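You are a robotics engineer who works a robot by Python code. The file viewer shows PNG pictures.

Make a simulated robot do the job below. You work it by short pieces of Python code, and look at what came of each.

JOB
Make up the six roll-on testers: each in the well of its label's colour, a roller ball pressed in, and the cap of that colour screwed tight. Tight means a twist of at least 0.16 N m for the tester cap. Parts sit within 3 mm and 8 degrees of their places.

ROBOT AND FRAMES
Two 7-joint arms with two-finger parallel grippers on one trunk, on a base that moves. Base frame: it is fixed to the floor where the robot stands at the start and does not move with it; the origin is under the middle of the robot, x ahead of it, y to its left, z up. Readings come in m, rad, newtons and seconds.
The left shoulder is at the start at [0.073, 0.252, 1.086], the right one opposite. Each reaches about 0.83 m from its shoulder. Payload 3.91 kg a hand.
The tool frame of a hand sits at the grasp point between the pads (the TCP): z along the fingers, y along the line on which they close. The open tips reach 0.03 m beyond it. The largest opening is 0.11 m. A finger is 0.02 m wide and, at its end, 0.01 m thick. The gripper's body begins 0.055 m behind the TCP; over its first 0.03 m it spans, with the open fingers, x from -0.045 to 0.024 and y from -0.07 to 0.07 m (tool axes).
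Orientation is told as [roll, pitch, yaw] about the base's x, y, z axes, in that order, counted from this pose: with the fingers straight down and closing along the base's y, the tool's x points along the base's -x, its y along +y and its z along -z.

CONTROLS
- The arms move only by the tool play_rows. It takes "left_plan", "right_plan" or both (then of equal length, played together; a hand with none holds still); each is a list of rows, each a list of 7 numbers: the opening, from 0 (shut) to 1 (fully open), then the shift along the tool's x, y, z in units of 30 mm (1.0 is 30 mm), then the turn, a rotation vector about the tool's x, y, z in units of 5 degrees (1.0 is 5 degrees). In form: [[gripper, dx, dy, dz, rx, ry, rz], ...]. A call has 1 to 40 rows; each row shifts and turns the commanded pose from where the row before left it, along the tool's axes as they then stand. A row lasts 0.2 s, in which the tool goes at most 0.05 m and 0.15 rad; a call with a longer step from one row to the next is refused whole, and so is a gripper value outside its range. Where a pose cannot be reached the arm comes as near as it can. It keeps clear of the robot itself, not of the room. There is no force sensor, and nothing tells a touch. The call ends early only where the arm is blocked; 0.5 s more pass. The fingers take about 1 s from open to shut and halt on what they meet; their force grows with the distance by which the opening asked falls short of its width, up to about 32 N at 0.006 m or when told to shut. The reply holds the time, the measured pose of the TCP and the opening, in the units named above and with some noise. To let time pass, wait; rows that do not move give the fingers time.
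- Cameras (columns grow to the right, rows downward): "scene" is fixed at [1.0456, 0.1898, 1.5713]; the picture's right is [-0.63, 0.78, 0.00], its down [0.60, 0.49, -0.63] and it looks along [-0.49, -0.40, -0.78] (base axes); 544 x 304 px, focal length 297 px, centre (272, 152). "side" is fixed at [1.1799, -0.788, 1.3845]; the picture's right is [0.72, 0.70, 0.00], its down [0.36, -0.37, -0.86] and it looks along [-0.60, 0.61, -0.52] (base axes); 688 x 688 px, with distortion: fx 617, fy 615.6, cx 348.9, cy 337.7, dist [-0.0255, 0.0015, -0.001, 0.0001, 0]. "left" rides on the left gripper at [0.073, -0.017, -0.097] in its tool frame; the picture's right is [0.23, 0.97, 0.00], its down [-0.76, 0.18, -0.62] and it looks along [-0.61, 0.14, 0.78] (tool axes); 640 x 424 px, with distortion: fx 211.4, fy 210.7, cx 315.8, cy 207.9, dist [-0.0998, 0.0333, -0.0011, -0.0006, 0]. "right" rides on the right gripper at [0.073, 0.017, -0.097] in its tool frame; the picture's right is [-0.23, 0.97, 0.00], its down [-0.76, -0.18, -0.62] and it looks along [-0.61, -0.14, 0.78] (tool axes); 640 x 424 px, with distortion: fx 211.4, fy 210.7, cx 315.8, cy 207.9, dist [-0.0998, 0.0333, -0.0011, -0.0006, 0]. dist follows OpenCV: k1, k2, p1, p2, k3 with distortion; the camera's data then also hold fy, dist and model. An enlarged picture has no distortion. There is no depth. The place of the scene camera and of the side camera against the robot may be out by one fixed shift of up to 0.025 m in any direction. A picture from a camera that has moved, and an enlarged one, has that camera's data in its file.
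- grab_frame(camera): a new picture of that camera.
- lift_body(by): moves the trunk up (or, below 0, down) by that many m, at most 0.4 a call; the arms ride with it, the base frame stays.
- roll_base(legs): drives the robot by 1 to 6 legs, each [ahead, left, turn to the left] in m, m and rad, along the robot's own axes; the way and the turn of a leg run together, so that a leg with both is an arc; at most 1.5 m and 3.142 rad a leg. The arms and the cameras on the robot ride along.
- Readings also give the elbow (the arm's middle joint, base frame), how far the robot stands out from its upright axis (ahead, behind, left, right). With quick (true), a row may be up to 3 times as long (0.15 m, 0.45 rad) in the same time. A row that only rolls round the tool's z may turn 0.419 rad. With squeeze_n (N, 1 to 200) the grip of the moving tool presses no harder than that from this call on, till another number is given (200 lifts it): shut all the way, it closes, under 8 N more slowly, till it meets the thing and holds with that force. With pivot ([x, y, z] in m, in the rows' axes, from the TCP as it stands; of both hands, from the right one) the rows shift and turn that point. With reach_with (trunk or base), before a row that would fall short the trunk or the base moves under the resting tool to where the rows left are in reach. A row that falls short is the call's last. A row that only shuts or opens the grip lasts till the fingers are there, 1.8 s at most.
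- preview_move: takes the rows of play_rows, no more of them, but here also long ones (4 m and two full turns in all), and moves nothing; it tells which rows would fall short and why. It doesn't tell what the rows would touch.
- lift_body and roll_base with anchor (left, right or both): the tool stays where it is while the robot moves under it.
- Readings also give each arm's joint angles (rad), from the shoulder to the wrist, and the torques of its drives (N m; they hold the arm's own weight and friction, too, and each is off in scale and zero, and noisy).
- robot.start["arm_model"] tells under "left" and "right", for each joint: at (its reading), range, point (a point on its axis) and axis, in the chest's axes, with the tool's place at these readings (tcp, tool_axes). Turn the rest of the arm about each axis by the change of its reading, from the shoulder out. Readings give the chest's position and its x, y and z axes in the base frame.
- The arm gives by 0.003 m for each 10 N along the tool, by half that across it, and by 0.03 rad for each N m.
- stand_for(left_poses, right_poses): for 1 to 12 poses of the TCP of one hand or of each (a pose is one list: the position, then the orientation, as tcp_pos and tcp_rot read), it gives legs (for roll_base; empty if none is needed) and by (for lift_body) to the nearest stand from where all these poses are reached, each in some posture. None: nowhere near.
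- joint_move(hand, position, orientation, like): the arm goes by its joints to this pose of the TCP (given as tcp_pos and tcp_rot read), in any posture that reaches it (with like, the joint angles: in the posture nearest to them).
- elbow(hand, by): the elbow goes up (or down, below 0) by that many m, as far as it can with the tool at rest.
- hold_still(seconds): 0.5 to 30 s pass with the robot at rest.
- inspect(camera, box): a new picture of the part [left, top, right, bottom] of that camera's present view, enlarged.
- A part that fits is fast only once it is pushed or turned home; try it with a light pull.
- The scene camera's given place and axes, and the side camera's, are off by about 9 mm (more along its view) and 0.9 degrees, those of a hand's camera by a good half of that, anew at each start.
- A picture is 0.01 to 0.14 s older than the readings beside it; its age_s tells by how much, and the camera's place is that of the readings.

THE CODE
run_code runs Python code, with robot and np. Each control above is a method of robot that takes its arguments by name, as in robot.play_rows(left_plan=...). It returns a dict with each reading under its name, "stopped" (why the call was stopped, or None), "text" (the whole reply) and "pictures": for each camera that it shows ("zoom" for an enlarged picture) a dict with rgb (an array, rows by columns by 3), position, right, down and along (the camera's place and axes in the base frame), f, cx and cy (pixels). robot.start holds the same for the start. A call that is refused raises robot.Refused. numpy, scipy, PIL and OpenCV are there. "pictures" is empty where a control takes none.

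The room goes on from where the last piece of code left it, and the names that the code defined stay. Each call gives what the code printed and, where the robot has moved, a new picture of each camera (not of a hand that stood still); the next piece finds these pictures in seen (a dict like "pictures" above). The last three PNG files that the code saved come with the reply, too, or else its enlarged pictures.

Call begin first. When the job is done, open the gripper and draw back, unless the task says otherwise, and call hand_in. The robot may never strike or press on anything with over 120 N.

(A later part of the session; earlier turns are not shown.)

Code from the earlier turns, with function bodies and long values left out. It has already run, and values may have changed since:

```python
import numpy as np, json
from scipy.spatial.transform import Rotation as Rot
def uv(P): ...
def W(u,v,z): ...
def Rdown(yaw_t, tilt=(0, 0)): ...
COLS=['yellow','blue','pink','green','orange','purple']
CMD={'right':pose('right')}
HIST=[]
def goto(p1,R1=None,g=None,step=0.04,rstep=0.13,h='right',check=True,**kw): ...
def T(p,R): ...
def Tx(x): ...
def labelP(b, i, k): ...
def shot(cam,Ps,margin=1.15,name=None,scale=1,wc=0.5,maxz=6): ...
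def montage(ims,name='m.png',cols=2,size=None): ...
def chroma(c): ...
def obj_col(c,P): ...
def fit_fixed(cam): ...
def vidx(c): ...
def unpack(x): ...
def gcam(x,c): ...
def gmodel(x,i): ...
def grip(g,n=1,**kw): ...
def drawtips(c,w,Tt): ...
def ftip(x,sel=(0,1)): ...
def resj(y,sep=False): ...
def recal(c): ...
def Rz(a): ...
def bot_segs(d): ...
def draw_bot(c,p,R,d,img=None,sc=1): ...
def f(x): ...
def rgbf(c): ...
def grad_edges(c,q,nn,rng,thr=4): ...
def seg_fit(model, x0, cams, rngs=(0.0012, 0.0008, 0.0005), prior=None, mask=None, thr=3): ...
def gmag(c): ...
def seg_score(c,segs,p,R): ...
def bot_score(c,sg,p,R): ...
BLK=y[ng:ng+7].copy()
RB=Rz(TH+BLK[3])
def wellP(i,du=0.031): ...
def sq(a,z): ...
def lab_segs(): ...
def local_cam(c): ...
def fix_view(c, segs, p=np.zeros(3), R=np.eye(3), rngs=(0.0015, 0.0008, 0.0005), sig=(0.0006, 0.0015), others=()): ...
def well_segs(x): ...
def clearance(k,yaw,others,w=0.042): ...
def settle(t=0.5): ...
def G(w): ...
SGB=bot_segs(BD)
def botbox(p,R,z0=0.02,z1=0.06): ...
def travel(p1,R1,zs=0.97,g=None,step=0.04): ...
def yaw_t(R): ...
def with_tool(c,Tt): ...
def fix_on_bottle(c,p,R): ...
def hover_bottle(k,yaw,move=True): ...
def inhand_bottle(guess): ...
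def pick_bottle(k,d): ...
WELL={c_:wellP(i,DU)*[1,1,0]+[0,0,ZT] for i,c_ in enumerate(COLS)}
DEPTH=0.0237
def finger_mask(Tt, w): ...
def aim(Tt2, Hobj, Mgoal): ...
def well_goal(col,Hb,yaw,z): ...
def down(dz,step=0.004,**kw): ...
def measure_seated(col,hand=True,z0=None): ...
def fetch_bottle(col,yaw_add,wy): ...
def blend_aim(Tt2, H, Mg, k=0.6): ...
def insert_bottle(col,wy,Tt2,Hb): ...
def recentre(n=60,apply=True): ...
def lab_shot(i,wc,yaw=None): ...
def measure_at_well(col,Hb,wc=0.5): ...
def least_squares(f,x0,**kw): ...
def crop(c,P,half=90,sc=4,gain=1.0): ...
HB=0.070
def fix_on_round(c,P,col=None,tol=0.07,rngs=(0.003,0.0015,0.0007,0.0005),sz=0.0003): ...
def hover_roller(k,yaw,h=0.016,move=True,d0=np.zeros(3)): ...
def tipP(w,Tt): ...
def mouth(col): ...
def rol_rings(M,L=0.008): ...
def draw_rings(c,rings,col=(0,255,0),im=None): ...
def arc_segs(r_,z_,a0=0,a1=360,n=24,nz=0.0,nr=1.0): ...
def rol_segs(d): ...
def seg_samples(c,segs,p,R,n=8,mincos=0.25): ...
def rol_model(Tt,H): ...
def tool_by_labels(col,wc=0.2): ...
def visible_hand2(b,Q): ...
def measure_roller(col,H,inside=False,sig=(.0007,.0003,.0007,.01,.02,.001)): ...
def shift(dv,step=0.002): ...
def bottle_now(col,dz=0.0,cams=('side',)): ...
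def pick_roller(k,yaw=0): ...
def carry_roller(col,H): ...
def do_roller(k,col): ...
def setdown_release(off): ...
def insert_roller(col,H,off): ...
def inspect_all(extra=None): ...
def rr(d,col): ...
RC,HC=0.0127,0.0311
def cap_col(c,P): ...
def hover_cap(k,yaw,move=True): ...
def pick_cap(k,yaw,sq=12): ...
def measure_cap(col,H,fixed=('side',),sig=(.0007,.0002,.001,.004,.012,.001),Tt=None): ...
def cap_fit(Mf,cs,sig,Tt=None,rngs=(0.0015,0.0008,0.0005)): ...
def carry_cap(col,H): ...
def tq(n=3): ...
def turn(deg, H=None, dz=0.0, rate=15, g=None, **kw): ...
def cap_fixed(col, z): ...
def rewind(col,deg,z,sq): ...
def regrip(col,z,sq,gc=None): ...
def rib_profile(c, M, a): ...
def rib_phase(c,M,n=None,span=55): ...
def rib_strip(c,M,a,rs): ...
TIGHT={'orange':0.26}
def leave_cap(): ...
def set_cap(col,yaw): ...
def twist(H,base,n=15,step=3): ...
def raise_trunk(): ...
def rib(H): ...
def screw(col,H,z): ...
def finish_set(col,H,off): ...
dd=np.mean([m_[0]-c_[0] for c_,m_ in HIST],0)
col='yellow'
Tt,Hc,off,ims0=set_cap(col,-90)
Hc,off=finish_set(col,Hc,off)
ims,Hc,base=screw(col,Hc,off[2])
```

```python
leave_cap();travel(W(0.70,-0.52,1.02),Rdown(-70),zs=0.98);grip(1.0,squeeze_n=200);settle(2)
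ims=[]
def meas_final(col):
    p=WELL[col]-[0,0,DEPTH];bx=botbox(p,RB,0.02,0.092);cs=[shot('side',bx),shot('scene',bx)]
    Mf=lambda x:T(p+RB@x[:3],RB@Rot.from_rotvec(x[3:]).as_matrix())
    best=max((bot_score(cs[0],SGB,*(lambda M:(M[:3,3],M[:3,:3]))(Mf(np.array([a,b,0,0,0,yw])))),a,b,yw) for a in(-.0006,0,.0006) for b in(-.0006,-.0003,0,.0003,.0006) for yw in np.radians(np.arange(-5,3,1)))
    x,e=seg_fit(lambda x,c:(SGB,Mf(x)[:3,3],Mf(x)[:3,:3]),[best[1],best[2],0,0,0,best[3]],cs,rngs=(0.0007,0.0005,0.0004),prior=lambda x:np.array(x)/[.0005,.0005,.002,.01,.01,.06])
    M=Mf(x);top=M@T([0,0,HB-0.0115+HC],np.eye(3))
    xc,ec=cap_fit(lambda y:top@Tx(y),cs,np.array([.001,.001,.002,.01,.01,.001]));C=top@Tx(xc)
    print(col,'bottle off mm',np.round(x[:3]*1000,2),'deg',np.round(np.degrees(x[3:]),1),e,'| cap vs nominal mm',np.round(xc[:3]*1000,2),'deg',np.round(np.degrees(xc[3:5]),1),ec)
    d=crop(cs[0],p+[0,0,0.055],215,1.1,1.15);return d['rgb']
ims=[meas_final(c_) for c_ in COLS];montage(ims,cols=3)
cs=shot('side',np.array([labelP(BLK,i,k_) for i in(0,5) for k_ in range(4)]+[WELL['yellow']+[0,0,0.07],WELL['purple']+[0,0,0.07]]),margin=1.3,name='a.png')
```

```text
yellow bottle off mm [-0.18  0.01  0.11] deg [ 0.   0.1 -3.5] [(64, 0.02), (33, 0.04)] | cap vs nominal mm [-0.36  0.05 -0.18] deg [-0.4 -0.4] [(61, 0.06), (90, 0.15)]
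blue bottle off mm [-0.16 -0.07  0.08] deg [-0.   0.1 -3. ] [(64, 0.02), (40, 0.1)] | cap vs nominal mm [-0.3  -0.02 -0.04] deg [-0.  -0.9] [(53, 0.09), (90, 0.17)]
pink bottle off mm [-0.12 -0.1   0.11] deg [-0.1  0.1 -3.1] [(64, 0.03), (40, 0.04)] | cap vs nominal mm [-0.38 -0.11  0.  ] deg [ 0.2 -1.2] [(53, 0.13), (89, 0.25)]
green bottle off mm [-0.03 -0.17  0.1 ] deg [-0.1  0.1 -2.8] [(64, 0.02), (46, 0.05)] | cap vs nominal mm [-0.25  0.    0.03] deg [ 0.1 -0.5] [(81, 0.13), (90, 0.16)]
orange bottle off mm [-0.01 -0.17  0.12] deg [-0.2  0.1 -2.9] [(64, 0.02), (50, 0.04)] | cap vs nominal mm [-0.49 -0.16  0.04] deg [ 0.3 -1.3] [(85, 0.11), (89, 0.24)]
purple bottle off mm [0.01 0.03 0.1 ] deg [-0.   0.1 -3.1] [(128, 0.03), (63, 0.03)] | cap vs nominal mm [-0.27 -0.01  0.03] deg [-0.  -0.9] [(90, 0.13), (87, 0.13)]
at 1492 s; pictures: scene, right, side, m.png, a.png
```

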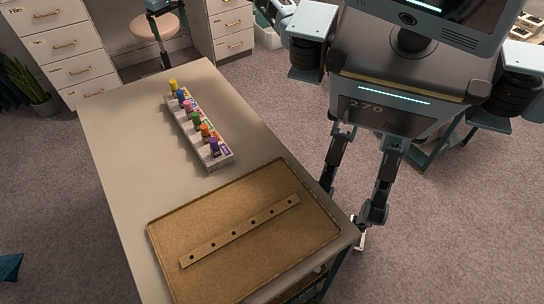

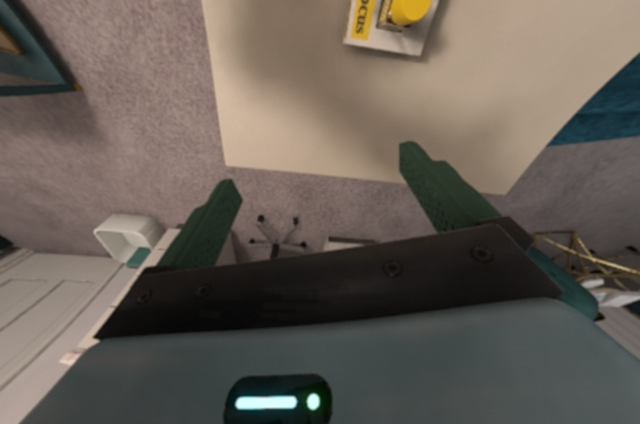

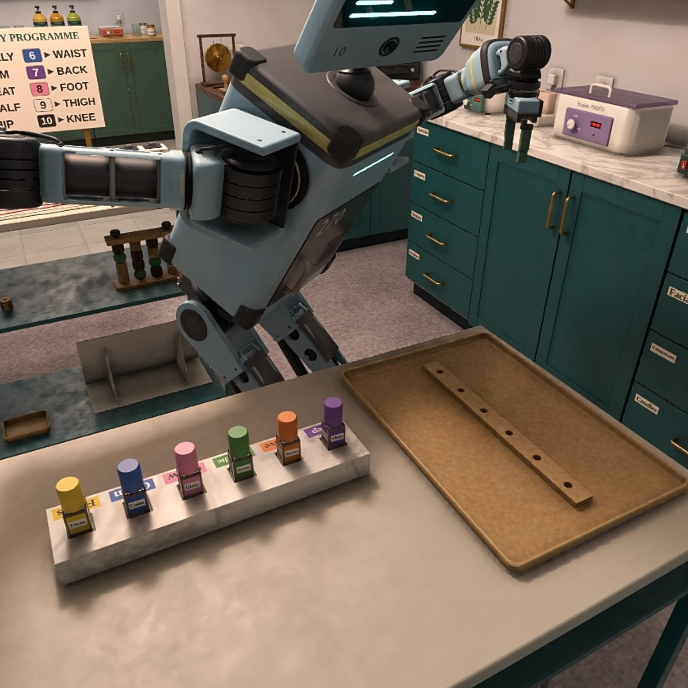

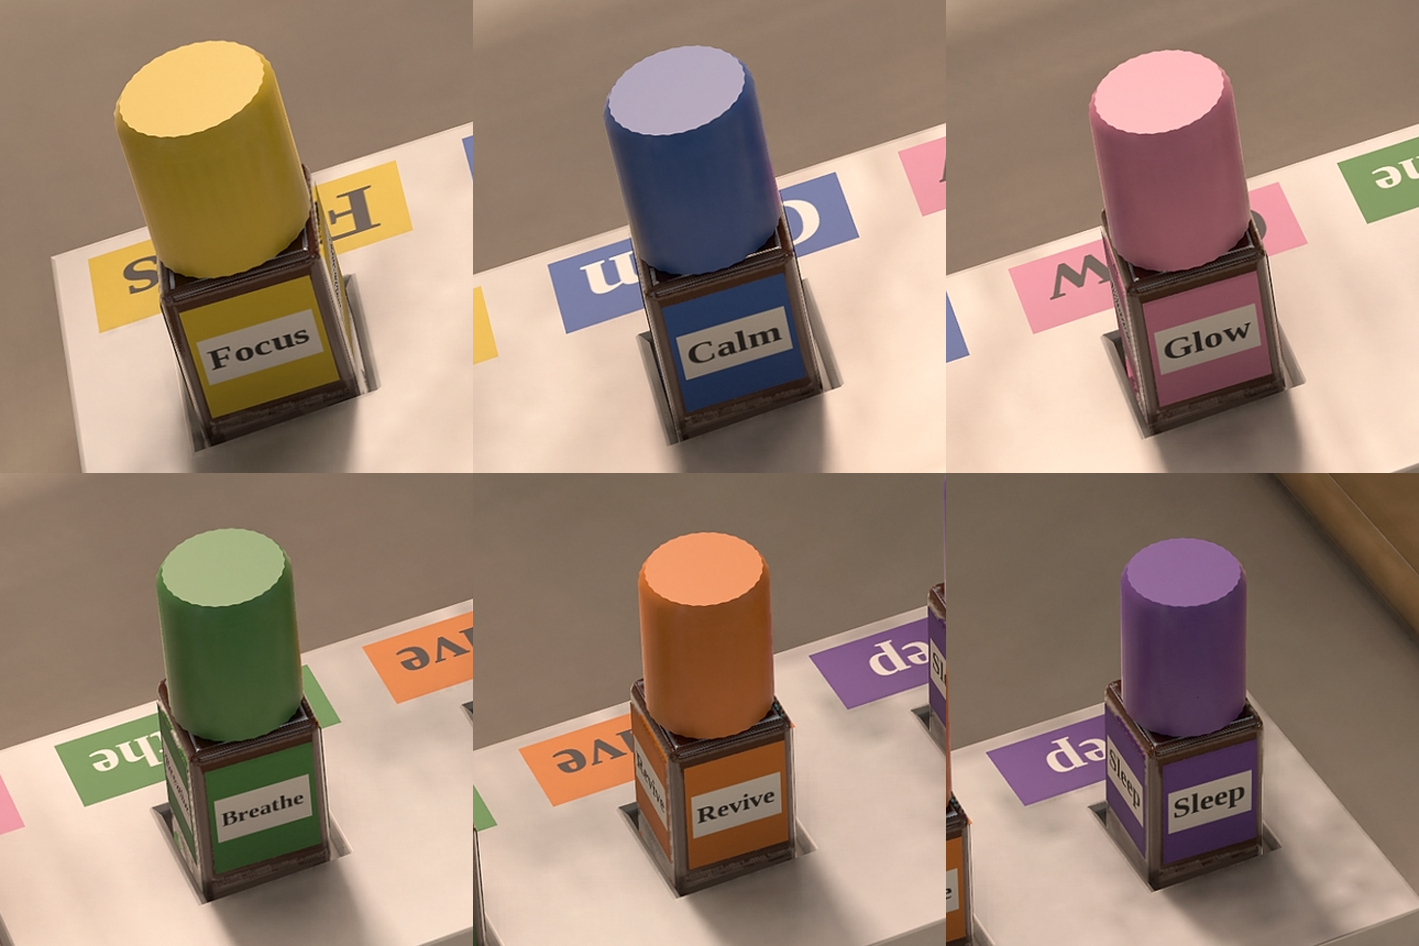

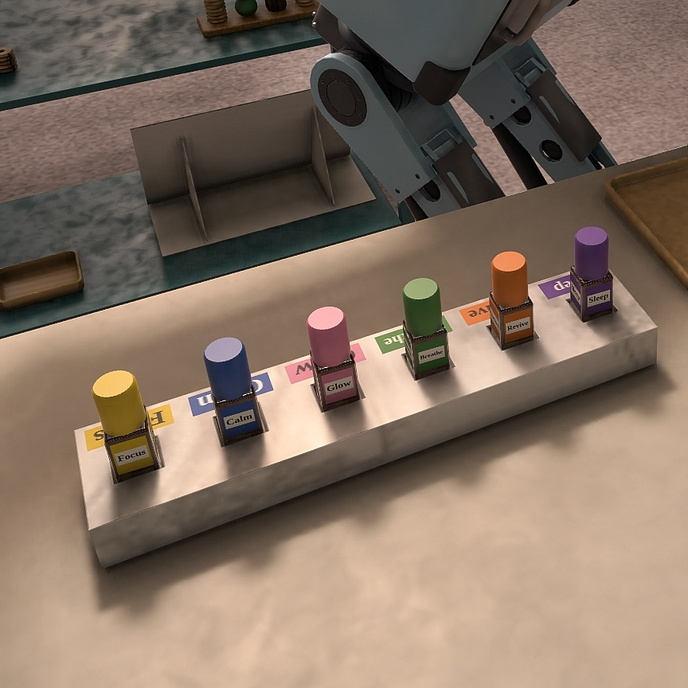

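Request:
hand_in()

```text
Handed in.
```

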